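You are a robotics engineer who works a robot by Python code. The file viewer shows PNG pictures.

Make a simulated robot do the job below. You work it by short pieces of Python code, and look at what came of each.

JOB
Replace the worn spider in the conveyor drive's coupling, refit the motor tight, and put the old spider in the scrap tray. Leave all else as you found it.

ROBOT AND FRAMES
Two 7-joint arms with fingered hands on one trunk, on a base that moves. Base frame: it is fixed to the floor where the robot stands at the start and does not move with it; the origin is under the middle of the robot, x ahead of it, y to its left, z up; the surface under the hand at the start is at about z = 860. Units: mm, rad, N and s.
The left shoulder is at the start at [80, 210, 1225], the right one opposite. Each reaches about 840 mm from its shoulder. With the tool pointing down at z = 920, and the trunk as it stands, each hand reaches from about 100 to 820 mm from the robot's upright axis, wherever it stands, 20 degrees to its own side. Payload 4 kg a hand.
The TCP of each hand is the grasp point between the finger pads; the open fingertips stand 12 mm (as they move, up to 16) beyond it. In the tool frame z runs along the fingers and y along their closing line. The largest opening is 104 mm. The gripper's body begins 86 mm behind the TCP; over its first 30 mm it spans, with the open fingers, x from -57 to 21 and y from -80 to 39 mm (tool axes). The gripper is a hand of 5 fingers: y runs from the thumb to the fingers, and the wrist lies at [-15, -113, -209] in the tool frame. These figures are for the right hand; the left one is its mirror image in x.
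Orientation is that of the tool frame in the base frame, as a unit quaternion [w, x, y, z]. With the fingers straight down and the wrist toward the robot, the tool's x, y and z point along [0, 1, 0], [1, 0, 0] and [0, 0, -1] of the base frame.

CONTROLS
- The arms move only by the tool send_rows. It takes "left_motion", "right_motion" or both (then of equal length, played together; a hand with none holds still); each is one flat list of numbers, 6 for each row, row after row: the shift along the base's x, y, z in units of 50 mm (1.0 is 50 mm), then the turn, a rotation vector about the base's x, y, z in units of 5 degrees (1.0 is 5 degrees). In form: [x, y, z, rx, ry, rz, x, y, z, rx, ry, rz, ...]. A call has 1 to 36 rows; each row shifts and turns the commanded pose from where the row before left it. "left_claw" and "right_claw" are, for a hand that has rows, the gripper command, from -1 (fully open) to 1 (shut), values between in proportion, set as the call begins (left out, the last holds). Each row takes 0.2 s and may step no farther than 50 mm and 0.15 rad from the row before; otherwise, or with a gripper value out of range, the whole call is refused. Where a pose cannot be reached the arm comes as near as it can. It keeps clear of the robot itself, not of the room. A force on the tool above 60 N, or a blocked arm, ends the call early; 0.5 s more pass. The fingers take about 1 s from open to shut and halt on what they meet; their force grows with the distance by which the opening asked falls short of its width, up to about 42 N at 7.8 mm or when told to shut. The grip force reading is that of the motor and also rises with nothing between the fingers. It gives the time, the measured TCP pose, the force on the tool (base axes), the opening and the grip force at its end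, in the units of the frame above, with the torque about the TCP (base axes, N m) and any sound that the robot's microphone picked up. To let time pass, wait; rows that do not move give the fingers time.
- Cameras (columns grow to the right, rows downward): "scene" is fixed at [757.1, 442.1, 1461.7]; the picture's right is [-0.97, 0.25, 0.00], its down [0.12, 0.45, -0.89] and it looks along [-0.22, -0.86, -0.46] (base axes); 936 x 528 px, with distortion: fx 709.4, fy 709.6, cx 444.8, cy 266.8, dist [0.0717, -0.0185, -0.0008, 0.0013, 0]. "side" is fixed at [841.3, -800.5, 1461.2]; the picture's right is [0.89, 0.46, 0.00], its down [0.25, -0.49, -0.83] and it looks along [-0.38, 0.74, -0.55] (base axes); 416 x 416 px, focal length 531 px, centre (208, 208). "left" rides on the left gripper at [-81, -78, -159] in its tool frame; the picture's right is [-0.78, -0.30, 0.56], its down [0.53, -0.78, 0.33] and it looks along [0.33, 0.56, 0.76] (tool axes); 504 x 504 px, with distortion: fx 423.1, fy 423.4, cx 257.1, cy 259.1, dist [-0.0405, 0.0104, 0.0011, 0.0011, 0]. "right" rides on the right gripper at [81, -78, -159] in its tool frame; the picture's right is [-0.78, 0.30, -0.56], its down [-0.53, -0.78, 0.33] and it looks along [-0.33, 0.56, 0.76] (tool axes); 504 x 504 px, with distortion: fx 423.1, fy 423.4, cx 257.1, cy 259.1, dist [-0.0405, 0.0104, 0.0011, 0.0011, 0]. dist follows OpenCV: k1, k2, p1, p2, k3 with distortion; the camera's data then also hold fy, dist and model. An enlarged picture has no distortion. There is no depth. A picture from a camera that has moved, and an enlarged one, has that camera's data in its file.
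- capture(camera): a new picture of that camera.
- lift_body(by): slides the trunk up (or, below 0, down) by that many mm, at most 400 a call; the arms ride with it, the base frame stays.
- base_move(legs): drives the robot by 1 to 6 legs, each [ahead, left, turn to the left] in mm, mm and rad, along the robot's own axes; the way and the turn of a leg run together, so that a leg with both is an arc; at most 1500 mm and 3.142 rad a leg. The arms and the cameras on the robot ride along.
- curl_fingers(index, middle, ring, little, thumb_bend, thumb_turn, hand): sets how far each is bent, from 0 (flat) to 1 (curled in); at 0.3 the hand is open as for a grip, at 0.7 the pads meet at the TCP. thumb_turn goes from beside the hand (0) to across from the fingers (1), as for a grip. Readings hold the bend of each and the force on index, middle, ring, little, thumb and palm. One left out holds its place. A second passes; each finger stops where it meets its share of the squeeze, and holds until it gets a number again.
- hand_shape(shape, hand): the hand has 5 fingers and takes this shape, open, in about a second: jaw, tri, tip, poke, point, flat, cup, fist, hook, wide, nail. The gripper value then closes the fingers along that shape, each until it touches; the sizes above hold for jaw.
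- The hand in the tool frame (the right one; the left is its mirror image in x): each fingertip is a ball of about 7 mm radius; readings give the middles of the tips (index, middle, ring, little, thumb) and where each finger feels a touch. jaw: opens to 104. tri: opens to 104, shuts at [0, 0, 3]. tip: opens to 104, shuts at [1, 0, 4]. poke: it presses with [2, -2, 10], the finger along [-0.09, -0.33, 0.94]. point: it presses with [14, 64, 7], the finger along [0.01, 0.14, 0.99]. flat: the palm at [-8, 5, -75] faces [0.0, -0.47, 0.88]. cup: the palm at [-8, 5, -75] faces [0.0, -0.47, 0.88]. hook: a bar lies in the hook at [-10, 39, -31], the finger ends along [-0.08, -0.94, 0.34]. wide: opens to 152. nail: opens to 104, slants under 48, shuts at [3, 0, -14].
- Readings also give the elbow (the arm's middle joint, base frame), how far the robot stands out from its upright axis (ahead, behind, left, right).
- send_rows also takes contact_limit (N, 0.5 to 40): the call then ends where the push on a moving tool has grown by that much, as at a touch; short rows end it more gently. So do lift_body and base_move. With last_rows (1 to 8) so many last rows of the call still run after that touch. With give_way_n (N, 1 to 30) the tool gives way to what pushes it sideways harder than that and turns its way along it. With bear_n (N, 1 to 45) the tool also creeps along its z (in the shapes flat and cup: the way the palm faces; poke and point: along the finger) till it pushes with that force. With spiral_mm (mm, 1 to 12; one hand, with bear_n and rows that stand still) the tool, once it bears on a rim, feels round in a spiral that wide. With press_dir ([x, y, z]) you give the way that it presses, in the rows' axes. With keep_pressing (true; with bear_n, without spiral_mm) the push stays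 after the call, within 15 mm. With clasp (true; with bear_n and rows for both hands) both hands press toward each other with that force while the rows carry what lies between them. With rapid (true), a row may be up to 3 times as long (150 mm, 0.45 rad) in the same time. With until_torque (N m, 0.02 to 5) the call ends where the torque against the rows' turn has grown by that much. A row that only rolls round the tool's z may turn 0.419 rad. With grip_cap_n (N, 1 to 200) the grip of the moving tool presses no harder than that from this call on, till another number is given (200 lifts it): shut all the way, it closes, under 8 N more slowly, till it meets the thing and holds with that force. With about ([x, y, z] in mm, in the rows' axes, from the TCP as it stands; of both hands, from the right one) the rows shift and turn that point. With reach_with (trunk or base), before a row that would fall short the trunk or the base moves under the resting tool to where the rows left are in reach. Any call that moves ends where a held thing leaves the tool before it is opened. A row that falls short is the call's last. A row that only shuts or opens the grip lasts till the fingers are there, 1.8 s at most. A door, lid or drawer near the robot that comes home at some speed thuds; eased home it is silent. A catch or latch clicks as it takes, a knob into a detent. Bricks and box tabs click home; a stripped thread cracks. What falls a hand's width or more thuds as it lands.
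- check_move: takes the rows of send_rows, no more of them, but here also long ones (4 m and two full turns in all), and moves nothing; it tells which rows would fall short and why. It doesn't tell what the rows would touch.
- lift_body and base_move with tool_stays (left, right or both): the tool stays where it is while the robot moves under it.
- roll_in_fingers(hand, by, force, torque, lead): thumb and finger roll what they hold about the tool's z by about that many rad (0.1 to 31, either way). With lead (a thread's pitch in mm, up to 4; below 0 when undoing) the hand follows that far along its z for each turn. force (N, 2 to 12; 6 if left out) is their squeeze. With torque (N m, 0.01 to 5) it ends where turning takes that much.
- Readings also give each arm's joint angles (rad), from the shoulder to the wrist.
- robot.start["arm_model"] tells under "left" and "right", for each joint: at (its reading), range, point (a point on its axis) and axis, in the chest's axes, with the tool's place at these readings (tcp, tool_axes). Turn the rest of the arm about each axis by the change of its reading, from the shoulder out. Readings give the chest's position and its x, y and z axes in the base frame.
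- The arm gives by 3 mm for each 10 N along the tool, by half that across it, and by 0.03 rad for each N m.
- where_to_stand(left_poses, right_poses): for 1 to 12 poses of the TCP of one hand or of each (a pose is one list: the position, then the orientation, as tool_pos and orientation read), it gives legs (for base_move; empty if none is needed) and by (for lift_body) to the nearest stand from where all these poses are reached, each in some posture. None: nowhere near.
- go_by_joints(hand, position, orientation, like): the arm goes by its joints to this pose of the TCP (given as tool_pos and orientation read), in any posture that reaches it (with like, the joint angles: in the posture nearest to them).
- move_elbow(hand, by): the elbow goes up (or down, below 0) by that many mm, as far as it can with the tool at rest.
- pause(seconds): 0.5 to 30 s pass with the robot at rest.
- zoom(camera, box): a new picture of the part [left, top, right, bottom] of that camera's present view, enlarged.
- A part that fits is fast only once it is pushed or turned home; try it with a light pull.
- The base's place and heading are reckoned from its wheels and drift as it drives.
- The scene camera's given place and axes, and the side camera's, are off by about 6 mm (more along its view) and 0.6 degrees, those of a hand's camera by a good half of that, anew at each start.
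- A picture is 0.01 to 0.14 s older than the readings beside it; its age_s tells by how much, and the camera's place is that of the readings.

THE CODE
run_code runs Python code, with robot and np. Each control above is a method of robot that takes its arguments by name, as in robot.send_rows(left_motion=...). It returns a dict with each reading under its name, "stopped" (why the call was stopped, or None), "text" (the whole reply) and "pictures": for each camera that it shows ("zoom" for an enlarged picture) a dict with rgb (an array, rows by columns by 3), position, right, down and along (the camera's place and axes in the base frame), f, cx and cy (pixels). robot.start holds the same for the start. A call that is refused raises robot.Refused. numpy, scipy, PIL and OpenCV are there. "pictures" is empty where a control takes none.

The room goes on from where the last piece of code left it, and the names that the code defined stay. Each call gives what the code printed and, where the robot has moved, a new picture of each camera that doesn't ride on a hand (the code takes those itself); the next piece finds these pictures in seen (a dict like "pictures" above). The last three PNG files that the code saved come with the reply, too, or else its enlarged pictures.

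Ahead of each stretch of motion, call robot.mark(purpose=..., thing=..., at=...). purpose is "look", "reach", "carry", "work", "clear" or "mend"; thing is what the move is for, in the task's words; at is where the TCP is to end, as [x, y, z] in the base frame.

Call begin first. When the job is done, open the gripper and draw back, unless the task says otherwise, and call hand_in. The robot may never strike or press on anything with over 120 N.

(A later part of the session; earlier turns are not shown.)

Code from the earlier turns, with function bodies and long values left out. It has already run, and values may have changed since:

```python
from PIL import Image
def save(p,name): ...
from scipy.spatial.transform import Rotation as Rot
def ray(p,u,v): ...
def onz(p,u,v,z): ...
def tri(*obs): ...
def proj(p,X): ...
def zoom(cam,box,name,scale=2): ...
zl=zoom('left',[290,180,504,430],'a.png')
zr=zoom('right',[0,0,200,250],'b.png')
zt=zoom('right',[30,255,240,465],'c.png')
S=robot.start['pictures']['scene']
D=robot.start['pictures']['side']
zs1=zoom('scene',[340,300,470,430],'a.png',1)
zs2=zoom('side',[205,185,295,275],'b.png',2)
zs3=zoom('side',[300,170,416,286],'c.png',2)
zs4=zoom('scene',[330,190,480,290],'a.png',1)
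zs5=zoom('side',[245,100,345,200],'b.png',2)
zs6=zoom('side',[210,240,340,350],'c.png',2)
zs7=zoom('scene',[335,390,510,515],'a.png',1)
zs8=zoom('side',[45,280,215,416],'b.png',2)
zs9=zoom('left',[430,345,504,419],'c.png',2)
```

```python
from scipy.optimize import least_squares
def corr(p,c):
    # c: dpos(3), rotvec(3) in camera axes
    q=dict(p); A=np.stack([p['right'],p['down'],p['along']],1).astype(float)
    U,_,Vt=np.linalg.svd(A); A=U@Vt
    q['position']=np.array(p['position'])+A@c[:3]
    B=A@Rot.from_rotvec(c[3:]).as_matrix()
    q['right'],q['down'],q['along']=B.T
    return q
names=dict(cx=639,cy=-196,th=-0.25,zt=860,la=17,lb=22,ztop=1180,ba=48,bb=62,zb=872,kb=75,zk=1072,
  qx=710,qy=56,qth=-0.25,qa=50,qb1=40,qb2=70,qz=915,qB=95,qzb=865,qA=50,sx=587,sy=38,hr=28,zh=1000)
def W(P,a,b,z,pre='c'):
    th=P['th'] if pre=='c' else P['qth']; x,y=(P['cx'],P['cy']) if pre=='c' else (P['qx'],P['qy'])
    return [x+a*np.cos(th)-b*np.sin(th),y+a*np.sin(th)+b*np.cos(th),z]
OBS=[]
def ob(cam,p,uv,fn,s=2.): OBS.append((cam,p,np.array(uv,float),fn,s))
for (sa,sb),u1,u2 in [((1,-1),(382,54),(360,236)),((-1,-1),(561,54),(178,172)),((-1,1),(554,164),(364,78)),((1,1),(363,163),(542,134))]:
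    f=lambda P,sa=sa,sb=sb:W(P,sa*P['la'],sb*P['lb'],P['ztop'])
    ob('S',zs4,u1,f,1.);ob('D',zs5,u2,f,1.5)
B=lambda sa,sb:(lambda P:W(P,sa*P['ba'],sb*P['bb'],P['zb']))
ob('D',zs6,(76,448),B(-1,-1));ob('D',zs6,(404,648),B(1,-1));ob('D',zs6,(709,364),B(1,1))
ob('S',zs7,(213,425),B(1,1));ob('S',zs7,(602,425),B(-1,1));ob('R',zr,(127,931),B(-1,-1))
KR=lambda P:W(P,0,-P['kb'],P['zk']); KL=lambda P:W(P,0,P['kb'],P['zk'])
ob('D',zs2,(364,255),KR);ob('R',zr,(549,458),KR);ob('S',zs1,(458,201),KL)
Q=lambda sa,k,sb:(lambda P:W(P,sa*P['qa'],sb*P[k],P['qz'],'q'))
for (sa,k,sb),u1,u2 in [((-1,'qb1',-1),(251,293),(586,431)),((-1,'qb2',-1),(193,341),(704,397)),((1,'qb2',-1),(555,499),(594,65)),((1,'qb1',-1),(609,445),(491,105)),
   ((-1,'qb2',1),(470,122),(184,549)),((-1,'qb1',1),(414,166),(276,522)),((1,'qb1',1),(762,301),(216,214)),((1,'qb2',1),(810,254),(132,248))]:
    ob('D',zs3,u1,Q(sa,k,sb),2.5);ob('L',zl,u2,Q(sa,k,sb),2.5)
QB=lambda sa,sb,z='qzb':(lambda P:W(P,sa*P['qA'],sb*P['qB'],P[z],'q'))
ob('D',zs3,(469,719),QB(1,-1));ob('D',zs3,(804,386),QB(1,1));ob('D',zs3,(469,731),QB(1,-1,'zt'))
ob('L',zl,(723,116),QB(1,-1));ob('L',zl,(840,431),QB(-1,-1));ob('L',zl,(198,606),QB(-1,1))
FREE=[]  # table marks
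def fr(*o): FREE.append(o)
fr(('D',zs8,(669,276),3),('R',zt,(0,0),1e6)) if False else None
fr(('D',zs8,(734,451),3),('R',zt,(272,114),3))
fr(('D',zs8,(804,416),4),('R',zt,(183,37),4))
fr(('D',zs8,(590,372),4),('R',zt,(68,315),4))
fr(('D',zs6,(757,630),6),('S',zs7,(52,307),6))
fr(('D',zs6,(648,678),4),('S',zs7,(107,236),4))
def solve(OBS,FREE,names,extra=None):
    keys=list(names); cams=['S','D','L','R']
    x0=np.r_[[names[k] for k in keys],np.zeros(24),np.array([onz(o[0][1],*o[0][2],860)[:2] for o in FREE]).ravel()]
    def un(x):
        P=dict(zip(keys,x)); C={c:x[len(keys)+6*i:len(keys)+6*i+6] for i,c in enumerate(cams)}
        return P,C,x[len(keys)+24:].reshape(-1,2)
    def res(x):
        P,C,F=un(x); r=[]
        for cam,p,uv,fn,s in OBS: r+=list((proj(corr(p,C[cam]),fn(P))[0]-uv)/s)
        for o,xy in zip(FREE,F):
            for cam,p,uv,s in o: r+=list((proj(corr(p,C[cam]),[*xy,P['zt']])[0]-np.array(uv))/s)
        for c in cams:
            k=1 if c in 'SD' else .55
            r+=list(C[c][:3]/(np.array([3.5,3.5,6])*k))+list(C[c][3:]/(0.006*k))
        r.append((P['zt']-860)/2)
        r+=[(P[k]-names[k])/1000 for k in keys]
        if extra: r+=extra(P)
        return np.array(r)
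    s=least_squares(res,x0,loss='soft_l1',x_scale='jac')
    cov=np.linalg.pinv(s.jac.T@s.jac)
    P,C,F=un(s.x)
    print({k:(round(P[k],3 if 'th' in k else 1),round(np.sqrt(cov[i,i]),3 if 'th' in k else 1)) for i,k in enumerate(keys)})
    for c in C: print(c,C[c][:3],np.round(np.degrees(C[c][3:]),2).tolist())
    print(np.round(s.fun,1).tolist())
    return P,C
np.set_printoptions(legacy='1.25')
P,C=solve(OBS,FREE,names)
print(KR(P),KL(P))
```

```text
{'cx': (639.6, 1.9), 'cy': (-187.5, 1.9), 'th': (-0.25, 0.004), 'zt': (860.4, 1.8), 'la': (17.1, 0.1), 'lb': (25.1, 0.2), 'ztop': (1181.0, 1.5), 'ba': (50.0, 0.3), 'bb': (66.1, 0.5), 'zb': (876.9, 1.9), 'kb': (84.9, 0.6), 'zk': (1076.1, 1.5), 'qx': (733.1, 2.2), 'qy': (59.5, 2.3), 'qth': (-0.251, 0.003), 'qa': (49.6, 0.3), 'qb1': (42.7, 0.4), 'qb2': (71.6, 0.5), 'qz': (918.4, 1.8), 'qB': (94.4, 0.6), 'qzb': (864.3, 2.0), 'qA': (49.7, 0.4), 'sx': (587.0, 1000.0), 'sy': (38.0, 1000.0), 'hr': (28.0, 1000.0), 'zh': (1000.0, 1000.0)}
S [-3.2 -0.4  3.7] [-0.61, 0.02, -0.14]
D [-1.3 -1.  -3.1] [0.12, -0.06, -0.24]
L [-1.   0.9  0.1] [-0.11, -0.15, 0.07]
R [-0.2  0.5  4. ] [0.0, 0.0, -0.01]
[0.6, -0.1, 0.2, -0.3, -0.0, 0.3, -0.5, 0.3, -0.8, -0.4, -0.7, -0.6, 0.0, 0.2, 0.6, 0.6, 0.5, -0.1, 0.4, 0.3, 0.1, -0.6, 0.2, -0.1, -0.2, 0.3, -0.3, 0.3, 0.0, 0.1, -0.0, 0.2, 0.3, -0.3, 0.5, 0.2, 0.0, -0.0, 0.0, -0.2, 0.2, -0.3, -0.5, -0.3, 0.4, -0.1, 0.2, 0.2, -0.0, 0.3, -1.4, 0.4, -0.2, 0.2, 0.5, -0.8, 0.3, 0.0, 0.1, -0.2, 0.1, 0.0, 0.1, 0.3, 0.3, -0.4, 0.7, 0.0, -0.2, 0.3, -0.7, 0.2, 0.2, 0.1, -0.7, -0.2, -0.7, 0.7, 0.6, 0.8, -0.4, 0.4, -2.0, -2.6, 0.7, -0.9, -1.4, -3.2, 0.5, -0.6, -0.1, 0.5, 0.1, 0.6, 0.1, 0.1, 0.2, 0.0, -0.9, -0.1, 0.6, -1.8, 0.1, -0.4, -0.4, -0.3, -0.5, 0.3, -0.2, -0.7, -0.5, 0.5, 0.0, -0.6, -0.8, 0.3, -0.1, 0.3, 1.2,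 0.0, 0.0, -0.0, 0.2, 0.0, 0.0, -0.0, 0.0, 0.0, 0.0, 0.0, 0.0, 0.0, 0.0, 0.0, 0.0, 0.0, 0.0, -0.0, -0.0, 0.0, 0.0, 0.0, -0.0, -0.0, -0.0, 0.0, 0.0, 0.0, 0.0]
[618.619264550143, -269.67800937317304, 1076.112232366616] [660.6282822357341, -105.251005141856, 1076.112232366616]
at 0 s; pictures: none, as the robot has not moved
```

```python
FREE2=[FREE[0],FREE[3],FREE[4]]
P,C=solve(OBS,FREE2,names)
cS=lambda p:corr(p,C['S']); cD=lambda p:corr(p,C['D']); cL=lambda p:corr(p,C['L']); cR=lambda p:corr(p,C['R'])
def loc(X,P=None):
    P=P or globals()['P']
    d=np.array(X[:2])-[P['cx'],P['cy']];t=P['th']
    return np.array([d[0]*np.cos(t)+d[1]*np.sin(t),-d[0]*np.sin(t)+d[1]*np.cos(t),X[2]])
def oncyl(p,u,v,c,r):
    o,d=ray(p,u,v); e=o[:2]-np.array(c[:2]); A=d[:2]@d[:2];Bq=2*e@d[:2];Cq=e@e-r*r
    t=(-Bq-np.sqrt(max(Bq*Bq-4*A*Cq,0)))/(2*A); return o+t*d
def axdist(p,u,v,c):
    o,d=ray(p,u,v); n=np.array([-d[1],d[0]])/np.linalg.norm(d[:2]); return n@(o[:2]-np.array(c[:2]))
c0=[P['cx'],P['cy']]
print('cap r',axdist(cS(zs4),220,175,c0),axdist(cS(zs4),714,175,c0),axdist(cD(zs5),63,230,c0),axdist(cD(zs5),652,240,c0))
print('body r',axdist(cS(zs4),707,400,c0),axdist(cD(zs5),50,600,c0))
print('cap bottom',oncyl(cS(zs4),470,373,c0,45))
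print('hub r',axdist(cD(zs6),311,100,c0),axdist(cD(zs6),547,100,c0),axdist(cS(zs1),385,335,c0),axdist(cS(zs1),585,335,c0))
for n,uv in dict(hubbot=(670,670),hubtop=(680,549),jawtop=(705,480),legtop=(640,474),uphub=(680,468)).items(): print(n,loc(oncyl(cD(zs2),*uv,c0,30)))
kr=KR(P);kl=KL(P)
for uv in [(245,245),(325,192),(435,203),(483,270),(410,318),(285,305)]:
    d=onz(cD(zs2),*uv,P['zk'])-kr; print('lobeR',np.linalg.norm(d).round(1),np.degrees(np.arctan2(d[1],d[0])-P['th']).round())
for uv in [(397,180),(460,161),(523,180),(521,222),(455,243),(392,222)]:
    d=onz(cS(zs1),*uv,P['zk'])-kl; print('lobeL',np.linalg.norm(d).round(1),np.degrees(np.arctan2(d[1],d[0])-P['th']).round())
print('knob bottom',oncyl(cS(zs1),456,289,kl,18),'collar r',axdist(cS(zs1),421,280,kl),axdist(cS(zs1),501,280,kl),'collar bottom',oncyl(cS(zs1),460,300,kl,11))
print('post r',axdist(cS(zs1),419,380,kl),axdist(cS(zs1),511,380,kl),'post foot',oncyl(cS(zs7),396,249,kl,12))
print('flange tip',oncyl(cS(zs1),464,324,kl,20),oncyl(cS(zs1),464,358,kl,20))
tips=[(268,122),(568,100),(820,288),(882,590),(688,808),(370,806),(130,606),(95,327)]
T=np.array([onz(cL(zs9),*uv,875) for uv in tips]); sc=T.mean(0); print(sc,np.linalg.norm(T-sc,axis=1),np.degrees(np.arctan2(*(T-sc)[:,[1,0]].T))%45)
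print('core',np.linalg.norm(onz(cL(zs9),262,455,875)-onz(cL(zs9),688,450,875)),'leg w',np.linalg.norm(onz(cL(zs9),228,145,873)-onz(cL(zs9),325,100,873)))
print('box',loc(tri((cS(zs4),116,372),(cD(zs5),764,480))[0]),loc(tri((cS(zs4),150,257),(cD(zs5),601,590))[0]))
```

```text
{'cx': (639.7, 1.9), 'cy': (-187.1, 1.8), 'th': (-0.25, 0.004), 'zt': (860.6, 1.8), 'la': (17.1, 0.1), 'lb': (25.1, 0.2), 'ztop': (1180.7, 1.5), 'ba': (50.1, 0.3), 'bb': (66.0, 0.5), 'zb': (876.2, 1.9), 'kb': (84.8, 0.6), 'zk': (1075.7, 1.5), 'qx': (733.3, 2.2), 'qy': (59.1, 2.2), 'qth': (-0.251, 0.003), 'qa': (49.5, 0.3), 'qb1': (42.7, 0.4), 'qb2': (71.6, 0.5), 'qz': (918.5, 1.8), 'qB': (94.4, 0.6), 'qzb': (864.4, 2.0), 'qA': (49.7, 0.4), 'sx': (587.0, 1000.0), 'sy': (38.0, 1000.0), 'hr': (28.0, 1000.0), 'zh': (1000.0, 1000.0)}
S [-3.1  0.2  3. ] [-0.6, 0.01, -0.14]
D [-0.8 -1.1 -3.2] [0.09, -0.08, -0.28]
L [-0.9  0.6  0.2] [-0.1, -0.14, 0.04]
R [-0.3  0.8  2.8] [-0.02, 0.01, 0.01]
[0.5, -0.1, 0.2, -0.2, -0.1, 0.3, -0.5, 0.2, -0.8, -0.4, -0.6, -0.7, 0.0, 0.2, 0.6, 0.6, 0.2, -0.3, 0.3, 0.4, -0.1, -0.3, 0.1, 0.0, 0.0, 0.4, 0.1, -0.2, -0.0, 0.0, -0.1, 0.2, 0.3, -0.3, 0.5, 0.1, 0.1, -0.0, 0.0, -0.2, 0.2, -0.4, -0.5, -0.2, 0.3, -0.1, 0.2, 0.2, -0.0, 0.3, -1.3, 0.4, -0.1, 0.2, 0.5, -0.8, 0.3, 0.0, 0.1, -0.2, 0.1, 0.0, 0.1, 0.3, 0.3, -0.4, 0.6, 0.1, -0.1, 0.3, -0.7, 0.1, 0.1, 0.1, -0.7, -0.2, -0.7, 0.8, -0.0, 0.1, -0.0, -0.0, -0.1, 0.2, -0.0, 0.3, 0.1, -0.3, -0.0, -0.4, -0.9, 0.1, 0.5, -1.8, 0.0, -0.4, -0.2, -0.3, -0.5, 0.3, -0.2, -0.8, -0.5, 0.3, 0.1, -0.5, -0.7, 0.2, -0.1, 0.4, 0.8, -0.1, 0.0, 0.1, 0.3, 0.0, 0.0, 0.0, 0.0, 0.0, 0.0, 0.0, 0.0, 0.0, 0.0, 0.0, 0.0, 0.0, 0.0, -0.0, -0.0, 0.0, 0.0, 0.0, -0.0, -0.0, -0.0, 0.0, 0.0, 0.0, 0.0]
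cap r 45.84025261582908 -46.25288449233057 45.78225541027599 -45.82934180430771
body r -45.23164570211841 44.6210546314961
cap bottom [ 648.6 -143.  1148.6]
hub r 27.034960382807483 -27.99916842560556 27.2225396642792 -27.56888200912377
hubbot [ 18.5 -23.6 974. ]
hubtop [ 18.3 -23.8 998.1]
jawtop [  20.5  -21.9 1011.6]
legtop [  12.1  -27.4 1011.6]
uphub [  17.3  -24.5 1013.7]
lobeR 16.9 -147.0
lobeR 16.9 148.0
lobeR 17.4 93.0
lobeR 17.0 29.0
lobeR 16.6 -29.0
lobeR 17.1 -91.0
lobeL 17.0 -29.0
lobeL 16.2 -88.0
lobeL 16.8 -150.0
lobeL 17.0 150.0
lobeL 16.8 90.0
lobeL 17.2 30.0
knob bottom [ 665.1  -87.5 1063.8] collar r 9.418284666463745 -9.36734333146572 collar bottom [ 663.1  -94.2 1055.4]
post r 10.836911885894077 -11.212179456867995 post foot [663.1 -93.2 964.4]
flange tip [ 663.9  -85.2 1055.3] [ 664.2  -85.2 1045.6]
[586.3  41.1 875. ] [27.1 27.1 26.9 27.4 27.2 26.8 27.2 27.1] [ 0.1 44.5 45.  44.5  0.  44.4 44.4 44.7]
core 28.829350927139263 leg w 7.9213491126036795
box [  64.6   23.1 1137.2] [  64.5  -24.6 1137.5]
at 0 s; pictures: none, as the robot has not moved
```

```python
TH=P['th']
ST=dict(robot.start)
def upd(r):
    global ST
    for k,v in r.items():
        if k not in('pictures',): ST[k]=v
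    return r
def pos(h): return np.array(ST[h+'_tool_pos'],float)
def rot(h):
    w,x,y,z=ST[h+'_orientation']; return Rot.from_quat([x,y,z,w])
def Rdown(yaw):  # tool y along base heading yaw
    return Rot.from_euler('z',yaw)*Rot.from_matrix(np.array([[0,1,0],[1,0,0],[0,0,-1.]]).T)
def quat(R): x,y,z,w=R.as_quat(); return [w,x,y,z]
def Wd(a,b,z): return np.array(W(P,a,b,z))
def path(h,wps,speed=35,rspeed=0.11,n=None,p0=None,R0=None,rnd=25):
    """wps: list of (pos,Rot or None). Rounded polyline with ease in and out -> rows"""
    ps=[pos(h) if p0 is None else np.array(p0,float)]; Rs=[rot(h) if R0 is None else R0]
    for p,R in wps: ps.append(np.array(p,float)); Rs.append(Rs[-1] if R is None else R)
    L=[max(np.linalg.norm(ps[i+1]-ps[i])/speed,(Rs[i+1]*Rs[i].inv()).magnitude()/rspeed,1e-6) for i in range(len(wps))]
    cum=np.r_[0,np.cumsum(L)]; tot=cum[-1]
    def at(s):
        s=min(max(s,0),tot); i=min(np.searchsorted(cum,s,side='right')-1,len(L)-1); t=(s-cum[i])/L[i]
        return ps[i]+(ps[i+1]-ps[i])*t, Rot.from_rotvec((Rs[i+1]*Rs[i].inv()).as_rotvec()*t)*Rs[i]
    def sm(s):
        w=min(rnd/speed,s,tot-s)
        if w<=1e-6: return at(s)
        return np.mean([at(s+w*k)[0] for k in np.linspace(-1,1,9)],0),at(s)[1]
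    if n is None: n=int(np.ceil(tot))+2 if tot>1.0 else (2 if tot>0.3 else 1)
    v=np.array([min(1,(i+.7)/2.2,(n-i-.3)/2.4) for i in range(n)]); s=np.r_[0,np.cumsum(v)]/v.sum()*tot
    rows=[];pp,RR=ps[0],Rs[0]
    for si in s[1:]:
        p,R=sm(si); rows.append(np.r_[(p-pp)/50,np.degrees((R*RR.inv()).as_rotvec())/5]); pp,RR=p,R
    return np.array(rows)
def flat(r): return [float(x) for x in np.array(r).ravel()]
def show(r,h):
    for hh in ([h] if isinstance(h,str) else h):
        R=rot(hh).as_matrix()
        print(hh,'pos',pos(hh),'loc',loc(pos(hh)),'yaw',round(np.degrees(np.arctan2(R[1,1],R[0,1])),1),'tilt',np.round(np.degrees(R[:2,2]),2).tolist(),'F',ST[hh+'_ft_force'],'T',ST[hh+'_wrist_torque'],'w',ST[hh+'_width'],'g',ST[hh+'_grasp_force'])
        print('   ff',ST[hh+'_finger forces'],'tips',ST[hh+'_fingertips'],'q',ST[hh+'_joint angles'])
    skip=('left_','right_','trunk','robot x','stands','chest')
    print('   ',' | '.join(l for l in r['text'].split('\n') if not l.startswith(skip) or 'touch' in l or 'mean' in l),'| stopped:',r.get('stopped'))
def claw(w): return float(np.clip(1-2*w/104,-1,1))
def go(h,wps,w=None,speed=35,n=None,still=0,rnd=25,rspeed=0.11,**kw):
    rows=path(h,wps,speed=speed,n=n,rnd=rnd,rspeed=rspeed)
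    if still: rows=np.r_[rows,np.zeros((still,6))]
    a={h+'_motion':flat(rows)}
    if w is not None: a[h+'_claw']=claw(w)
    r=upd(robot.send_rows(**a,**kw)); show(r,h); return r
def chk(h,wps):
    ps=pos(h);R=rot(h);rows=[]
    for p,Q in wps:
        Q=Q or R; rows.append(np.r_[(np.array(p)-ps)/50,np.degrees((Q*R.inv()).as_rotvec())/5]); ps=np.array(p);R=Q
    print(robot.check_move(**{h+'_motion':flat(rows)})['text'])
RD=Rdown(TH)
kr=np.array(KR(P));kl=np.array(KL(P))
chk('right',[(Wd(0,-85,1120),RD),(Wd(0,-85,1073),RD),(Wd(0,-85,1130),RD),(Wd(0,-160,1100),RD),(Wd(0,-150,880),RD),(Wd(0,-150,1120),RD),(Wd(0,0,1120),RD),(Wd(0,0,1010),RD),(Wd(0,0,1120),RD),([520,-415,1100],RD),([520,-415,890],RD)])
chk('left',[(Wd(0,85,1120),RD),(Wd(0,85,1073),RD),(Wd(0,85,1130),RD),(Wd(-90,130,1100),RD),(Wd(-90,130,880),RD),(Wd(-90,130,1220),RD),(Wd(0,0,1220),RD),(Wd(0,0,1150),RD),(Wd(0,0,1240),RD),([733,59,1240],RD),([733,59,1020],RD),([733,59,1100],RD),([586,41,1100],RD),([586,41,870],RD)])
print(loc([733.3,59.1,0]),loc(sc),loc([520,-415,0]),loc([618,-375,0]),loc([456,-335,0]),loc([495,-68,0]))
```

```text
every row is in reach
right fingertips at the last pose, as now bent (base frame): [[577.0, -423.0, 888.0], [574.0, -439.0, 887.0], [570.0, -456.0, 891.0], [564.0, -470.0, 910.0], [462.0, -400.0, 889.0]]
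left hand would fall short: row 7, 9, 10 (row 7: the arm would meet the robot's body; short by 19.0 mm and 0.0 rad; another posture of the arm reaches the last pose; with reach_with the robot looks for a place from which the rows are in reach)
left fingertips at the last pose, as now bent (base frame): [[638.0, 21.0, 868.0], [643.0, 38.0, 867.0], [648.0, 54.0, 871.0], [649.0, 69.0, 890.0], [526.0, 56.0, 869.0]]
[ 29.8 261.7   0. ] [-108.2  207.9  875. ] [ -59.6 -250.4    0. ] [  25.4 -187.4    0. ] [-141.4 -188.7    0. ] [-169.7   79.6    0. ]
at 0 s; pictures: scene, side
```

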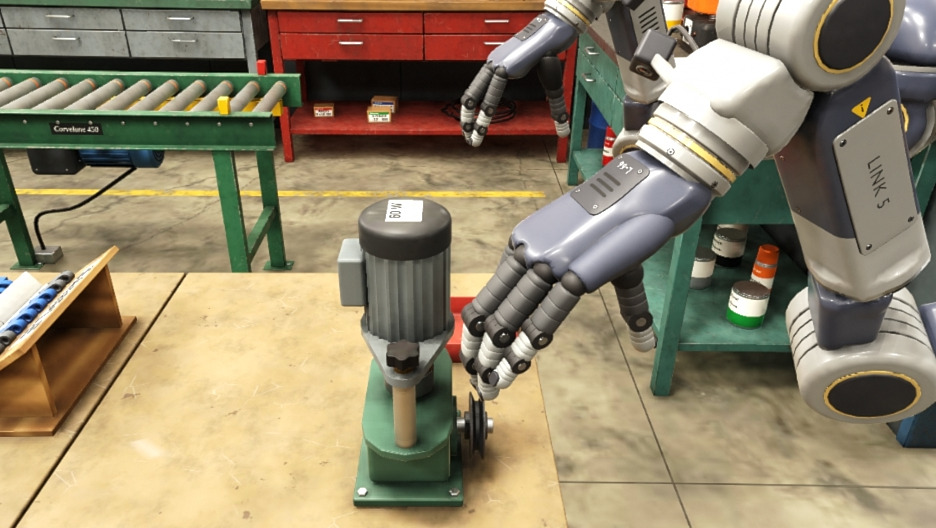

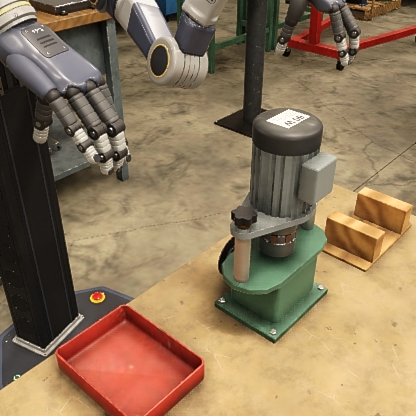

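```python
for yaw in [-14,-30,-45,-60]:
    R=Rdown(np.radians(yaw)); print('yaw',yaw)
    chk('left',[(Wd(-60,130,1220),R),(Wd(0,0,1220),R),(Wd(0,0,1160),R),(Wd(0,0,1215),R),([733,59,1215],R),([733,59,1030],R)])
R=RD
lp=[list(p)+quat(R) for p in [Wd(0,0,1220),Wd(0,0,1160),[733,59,1215],[733,59,1030],[586,41,868],Wd(0,0,1010),Wd(0,85,1073),Wd(-90,130,880)]]
rp=[list(p)+quat(R) for p in [Wd(0,-85,1073),Wd(0,0,1010),[520,-415,890],Wd(0,-150,880)]]
print(robot.where_to_stand(left_poses=lp,right_poses=rp)['text'])
print('right w motor')
for yaw in [-14,0,15]:
    R=Rdown(np.radians(yaw)); print('yaw',yaw)
    chk('right',[(Wd(-60,-130,1220),R),(Wd(0,0,1220),R),(Wd(0,0,1160),R),(Wd(0,0,1215),R),([733,59,1215],R),([733,59,1030],R)])
chk('left',[(Wd(-60,130,1120),RD),(Wd(0,0,1120),RD),(Wd(0,0,1010),RD)])
```

```text
yaw -14
left hand would fall short: row 2, 4 (row 2: the arm would meet the robot's body; short by 18.0 mm and 0.0 rad; another posture of the arm reaches the last pose; with reach_with the robot looks for a place from which the rows are in reach)
left fingertips at the last pose, as now bent (base frame): [[785.0, 40.0, 1028.0], [790.0, 56.0, 1027.0], [795.0, 72.0, 1031.0], [796.0, 88.0, 1050.0], [673.0, 74.0, 1029.0]]
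yaw -30
left hand would fall short: row 2, 4, 5 (row 2: the arm would meet the robot's body; short by 12.0 mm and 0.0 rad; another posture of the arm reaches the last pose; with reach_with the robot looks for a place from which the rows are in reach)
left fingertips at the last pose, as now bent (base frame): [[778.0, 25.0, 1028.0], [787.0, 40.0, 1027.0], [796.0, 54.0, 1031.0], [801.0, 68.0, 1050.0], [679.0, 89.0, 1029.0]]
yaw -45
left hand would fall short: row 2, 4, 5, 6 (row 2: the arm is stretched; short by 24.0 mm and 0.0 rad; another posture of the arm reaches the last pose; with reach_with the robot looks for a place from which the rows are in reach)
left fingertips at the last pose, as now bent (base frame): [[767.0, 14.0, 1028.0], [780.0, 26.0, 1027.0], [793.0, 37.0, 1031.0], [801.0, 50.0, 1050.0], [689.0, 101.0, 1029.0]]
yaw -60
left hand would fall short: row 2, 3, 4, 5, 6 (row 2: joint 4 at its end (1 is at the shoulder); short by 44.0 mm and 0.0 rad; no clear posture reaches the last pose from here; it does with the base 100.0 mm ahead and 0.0 to the left; it does with the tool turned by [0.262, -0.454, 0.0] rad about the base axes; with reach_with the robot looks for a place from which the rows are in reach)
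left fingertips at the last pose, as now bent (base frame): [[754.0, 6.0, 1028.0], [770.0, 14.0, 1027.0], [785.0, 22.0, 1031.0], [796.0, 32.0, 1050.0], [701.0, 111.0, 1029.0]]
legs: [[150.0, -75.0, 0.0]]
by: 0.0
right w motor
yaw -14
right hand would fall short: row 5, 6 (row 5: joint 4 at its end (1 is at the shoulder); short by 62.0 mm and 0.0 rad; no clear posture reaches the last pose from here; it does with the base 71.0 mm ahead and 71.0 to the left; it does with the tool turned by [0.506, -0.122, 0.0] rad about the base axes; with reach_with the robot looks for a place from which the rows are in reach)
right fingertips at the last pose, as now bent (base frame): [[790.0, 52.0, 1028.0], [787.0, 35.0, 1027.0], [783.0, 18.0, 1031.0], [777.0, 4.0, 1050.0], [675.0, 74.0, 1029.0]]
yaw 0
right hand would fall short: row 5, 6 (row 5: joint 4 at its end (1 is at the shoulder); short by 47.0 mm and 0.0 rad; no clear posture reaches the last pose from here; it does with the base 71.0 mm ahead and 71.0 to the left; it does with the tool turned by [0.192, -0.192, 0.0] rad about the base axes; with reach_with the robot looks for a place from which the rows are in reach)
right fingertips at the last pose, as now bent (base frame): [[790.0, 66.0, 1028.0], [791.0, 49.0, 1027.0], [791.0, 32.0, 1031.0], [789.0, 17.0, 1050.0], [673.0, 60.0, 1029.0]]
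yaw 15
right hand would fall short: row 5, 6 (row 5: joint 4 at its end (1 is at the shoulder); short by 44.0 mm and 0.0 rad; another posture of the arm reaches the last pose; with reach_with the robot looks for a place from which the rows are in reach)
right fingertips at the last pose, as now bent (base frame): [[787.0, 81.0, 1028.0], [792.0, 65.0, 1027.0], [797.0, 48.0, 1031.0], [798.0, 33.0, 1050.0], [675.0, 45.0, 1029.0]]
every row is in reach
left fingertips at the last pose, as now bent (base frame): [[692.0, -207.0, 1008.0], [697.0, -190.0, 1007.0], [702.0, -174.0, 1011.0], [703.0, -159.0, 1030.0], [580.0, -172.0, 1009.0]]
at 0 s; pictures: scene, side
```

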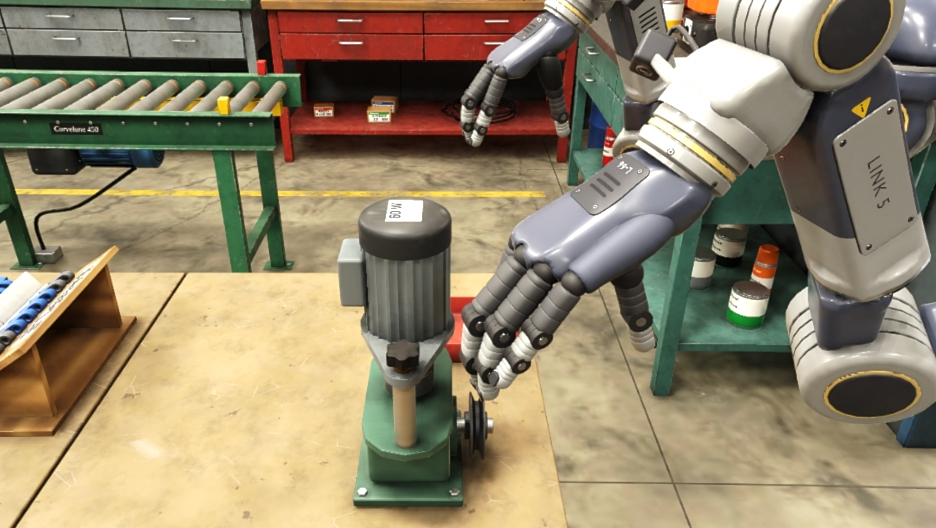

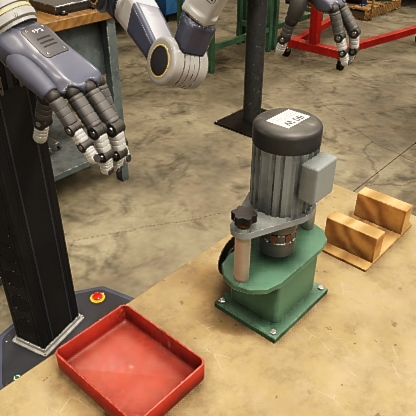

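```python
def test(fw,lift):
    t=TH; dx=fw*np.sin(t)/t; dy=fw*(1-np.cos(t))/t
    Rz=Rot.from_euler('z',-t)
    T=lambda p:Rz.apply(np.array(p,float)-[dx,dy,lift])
    R=Rdown(0)
    print('== fw',fw,'lift',lift, T(Wd(0,0,0)))
    chk('left',[(T(p),R) for p in [Wd(0,85,1120),Wd(0,85,1073),Wd(0,85,1130),Wd(-90,130,1100),Wd(-90,130,880),Wd(-90,130,1220),Wd(0,0,1220),Wd(0,0,1150),Wd(0,0,1240),[733,59,1240],[733,59,1020],[733,59,1100],[586,41,1100],[586,41,868],[586,41,1100],Wd(0,0,1100),Wd(0,0,1010)]])
    chk('right',[(T(p),R) for p in [Wd(0,-85,1120),Wd(0,-85,1073),Wd(0,-85,1130),Wd(0,-150,1100),Wd(0,-150,880),Wd(0,-150,1120),Wd(0,0,1120),Wd(0,0,1010),Wd(0,0,1120),[520,-415,1100],[520,-415,880]]])
for fw,l in [(70,0),(70,100),(50,100),(90,100)]: test(fw,l)
for z in (0,200,300): print(z,loc(onz(cD(zs8),275,197,z)),loc(onz(cD(zs8),438,255,z)))
print('leg',loc(onz(cR(zt),135,985,0)),loc(onz(cR(zt),135,985,100)), 'cab',onz(S,660,395,0))
print('robot',loc([0,0,0]))
```

```text
== fw 70 lift 0 [596.9 -31.8   0. ]
every row is in reach
left fingertips at the last pose, as now bent (base frame): [[652.0, -37.0, 1008.0], [653.0, -20.0, 1007.0], [654.0, -3.0, 1011.0], [651.0, 12.0, 1030.0], [535.0, -31.0, 1009.0]]
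every row is in reach
right fingertips at the last pose, as now bent (base frame): [[595.0, -275.0, 878.0], [596.0, -292.0, 877.0], [596.0, -309.0, 881.0], [594.0, -324.0, 900.0], [478.0, -281.0, 879.0]]
== fw 70 lift 100 [ 596.9  -31.8 -100. ]
every row is in reach
left fingertips at the last pose, as now bent (base frame): [[652.0, -37.0, 908.0], [653.0, -20.0, 907.0], [654.0, -3.0, 911.0], [651.0, 12.0, 930.0], [535.0, -31.0, 909.0]]
every row is in reach
right fingertips at the last pose, as now bent (base frame): [[595.0, -275.0, 778.0], [596.0, -292.0, 777.0], [596.0, -309.0, 781.0], [594.0, -324.0, 800.0], [478.0, -281.0, 779.0]]
== fw 50 lift 100 [ 616.6  -29.3 -100. ]
every row is in reach
left fingertips at the last pose, as now bent (base frame): [[672.0, -35.0, 908.0], [673.0, -18.0, 907.0], [674.0, -1.0, 911.0], [671.0, 14.0, 930.0], [555.0, -29.0, 909.0]]
every row is in reach
right fingertips at the last pose, as now bent (base frame): [[614.0, -273.0, 778.0], [615.0, -290.0, 777.0], [615.0, -307.0, 781.0], [613.0, -322.0, 800.0], [497.0, -279.0, 779.0]]
== fw 90 lift 100 [ 577.1  -34.3 -100. ]
every row is in reach
left fingertips at the last pose, as now bent (base frame): [[633.0, -40.0, 908.0], [634.0, -23.0, 907.0], [635.0, -6.0, 911.0], [632.0, 9.0, 930.0], [516.0, -34.0, 909.0]]
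every row is in reach
right fingertips at the last pose, as now bent (base frame): [[575.0, -278.0, 778.0], [576.0, -295.0, 777.0], [576.0, -312.0, 781.0], [574.0, -327.0, 800.0], [458.0, -284.0, 779.0]]
0 [-1061.9   381.2     0. ] [-908.5  425.5    0. ]
200 [-869.3  254.4  200. ] [-736.8  292.7  200. ]
300 [-773.   191.1  300. ] [-651.   226.3  300. ]
leg [-123.8 -400.7    0. ] [-131.4 -383.6  100. ] cab [ -393.4 -1208.5     0. ]
robot [-666.1   23.1    0. ]
at 0 s; pictures: scene, side
```

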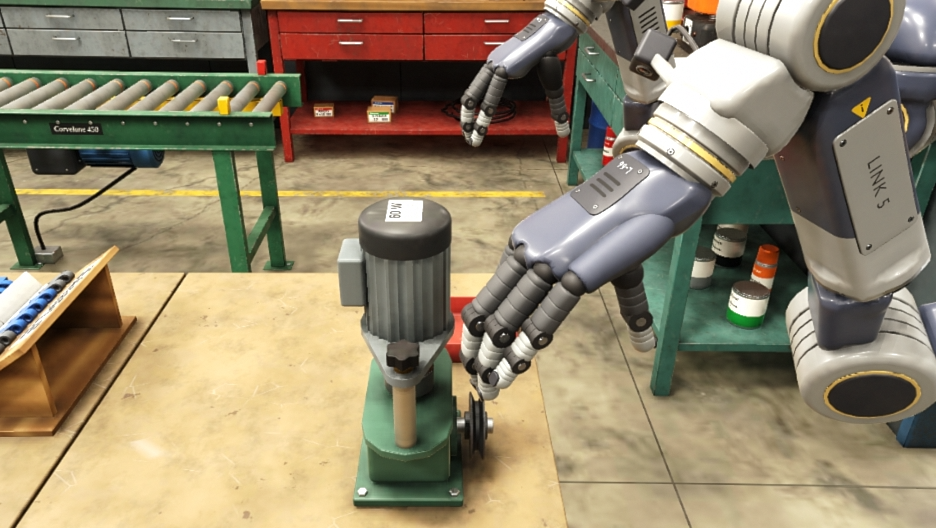

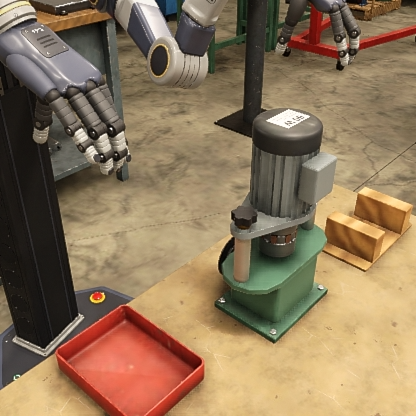

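```python
robot.mark(purpose='reach',thing='left motor knob',at=[float(v) for v in Wd(0,85,1073)])
r=upd(robot.base_move(legs=[[70,0,-0.25]])); print(r['text'])
r=upd(robot.hand_shape(shape='tip',hand='left')); show(r,['left','right'])
pl1=robot.capture(camera='left')['pictures']['left']; pr1=robot.capture(camera='right')['pictures']['right']
def sv(p,name,s=2): 
    im=Image.fromarray(p['rgb']); im.resize((im.width*s,im.height*s),Image.LANCZOS).save(name)
sv(pl1,'a.png'); sv(pr1,'b.png')
```

```text
clock: 1.9
left_tool_pos: [658.4, -79.8, 1183.7]
left_orientation: [-0.002, 0.791, 0.612, 0.0]
left_ft_force: [-0.2, 0.7, 0.0]
left_wrist_torque: [-0.02, -0.01, 0.0]
left_width: 103.5
left_grasp_force: 0.1
left_shape: jaw
left_bend: [0.3, 0.3, 0.3, 0.3, 0.3, 0.97]
left_finger forces: [0.0, 0.0, 0.0, 0.0, 0.1, 0.1]
left_fingertips: [[-6.0, 57.4, 2.9], [11.3, 59.0, 3.9], [28.1, 60.0, 0.1], [42.9, 56.9, -19.5], [-0.7, -59.1, 1.7]]
left_joint angles: [-0.515, 1.321, 0.337, 1.363, -0.555, -1.932, -0.075]
left_elbow: [405.6, -27.5, 1135.3]
right_tool_pos: [418.5, -489.7, 1181.0]
right_orientation: [-0.003, 0.791, 0.612, 0.0]
right_ft_force: [-1.5, -0.4, 0.7]
right_wrist_torque: [0.0, -0.01, -0.02]
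right_width: 103.4
right_grasp_force: 0.0
right_shape: jaw
right_bend: [0.3, 0.3, 0.3, 0.3, 0.3, 0.97]
right_finger forces: [0.1, 0.0, 0.1, 0.1, 0.1, 0.0]
right_fingertips: [[6.1, 57.7, 2.8], [-11.1, 59.5, 3.8], [-28.0, 59.4, 0.4], [-43.4, 56.2, -19.4], [-0.1, -59.2, 2.2]]
right_joint angles: [1.038, 1.297, -0.499, 1.731, 1.054, -2.016, 0.192]
right_elbow: [165.6, -507.8, 1127.5]
trunk travel left (down, up): [-600.0, 240.0]
robot x, y, heading: [70.5, -8.2, -0.257]
stands out: [663.0, 270.0, 296.0, 530.0]
chest position: [74.3, -11.4, 1224.7]
chest axes: [[0.9681, -0.2507, -0.0029], [0.2507, 0.9681, 0.0016], [0.0024, -0.0022, 1.0]]
left pos [ 658.4  -79.5 1183.6] loc [  -8.5  108.9 1183.6] yaw -14.5 tilt [-0.14, 0.18] F [1.2, 0.2, 0.7] T [0.01, 0.01, 0.04] w 98.8 g 0.2
   ff [0.0, 0.0, 0.0, 0.0, 0.0, 0.1] tips [[-0.6, 57.8, 3.8], [9.0, -3.5, -41.6], [24.6, -7.1, -51.1], [35.9, -9.6, -56.2], [-0.7, -59.1, 1.7]] q [-0.515, 1.321, 0.337, 1.363, -0.555, -1.93, -0.075]
right pos [ 418.5 -489.6 1181.2] loc [-139.5 -347.8 1181.2] yaw -14.5 tilt [-0.07, 0.09] F [-0.1, 0.1, 0.8] T [-0.02, -0.02, -0.01] w 103.4 g 0.1
   ff [0.0, 0.1, 0.0, 0.0, 0.1, 0.1] tips [[6.1, 57.7, 2.8], [-11.1, 59.5, 3.8], [-28.0, 59.4, 0.4], [-43.4, 56.2, -19.4], [-0.1, -59.2, 2.2]] q [1.038, 1.297, -0.499, 1.73, 1.052, -2.016, 0.19]
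    clock: 2.8 | stopped: None
at 3 s; pictures: scene, side, a.png, b.png
```

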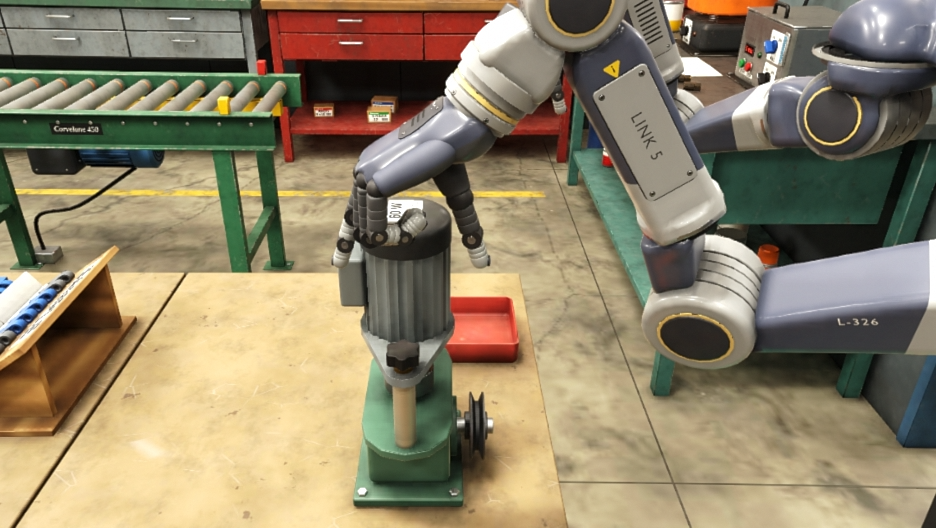

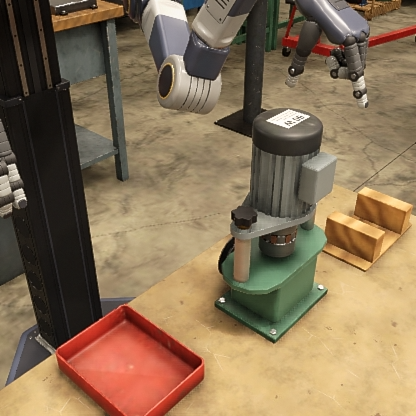

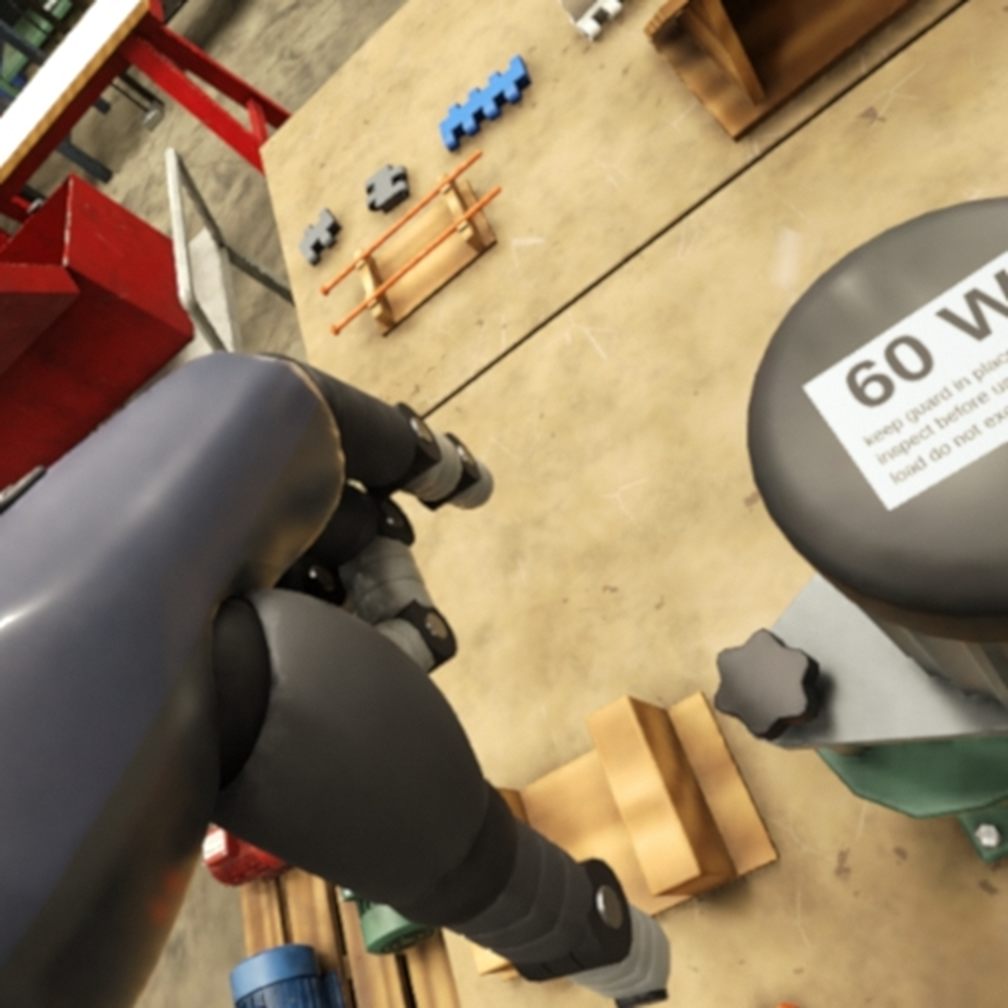

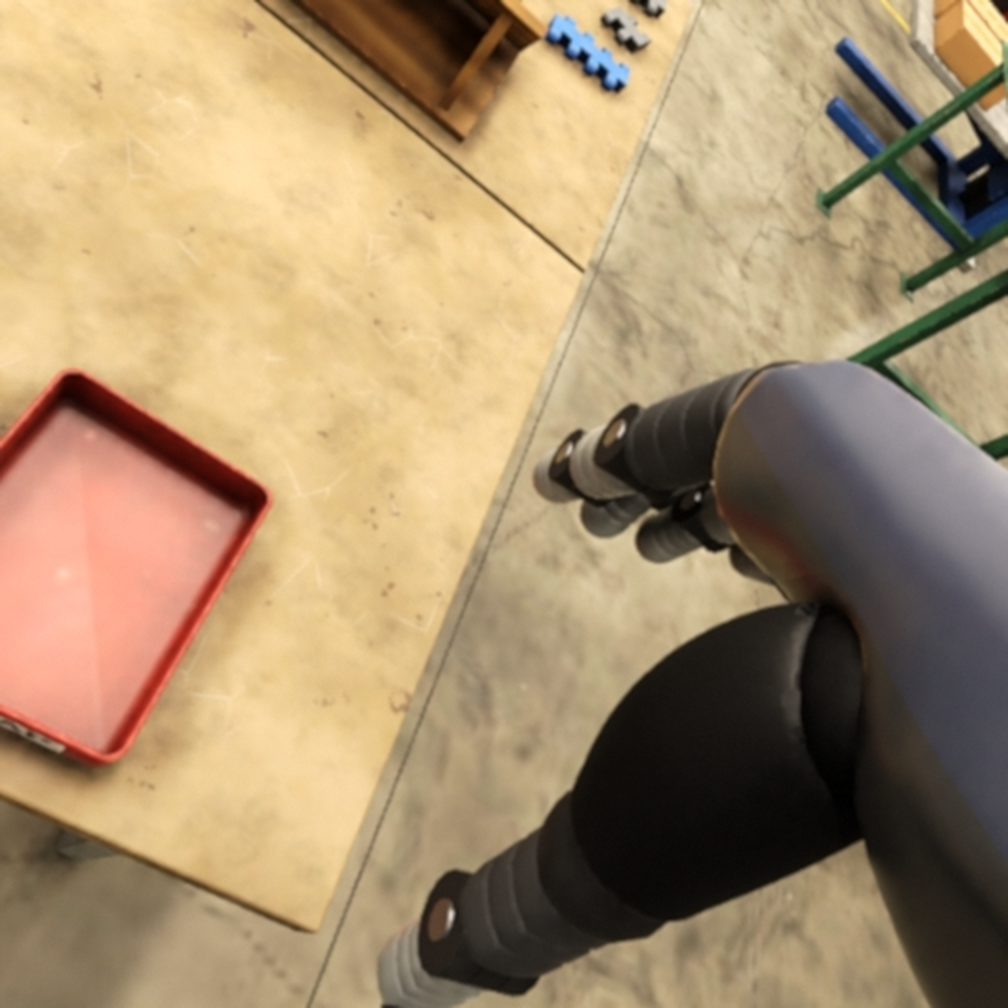

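```python
z10=zoom('left',[280,300,420,440],'a.png')
z11=zoom('left',[384,160,504,280],'b.png')
z12=zoom('right',[0,170,220,390],'c.png')
```

```text
at 3 s; pictures: a.png, b.png, c.png
```

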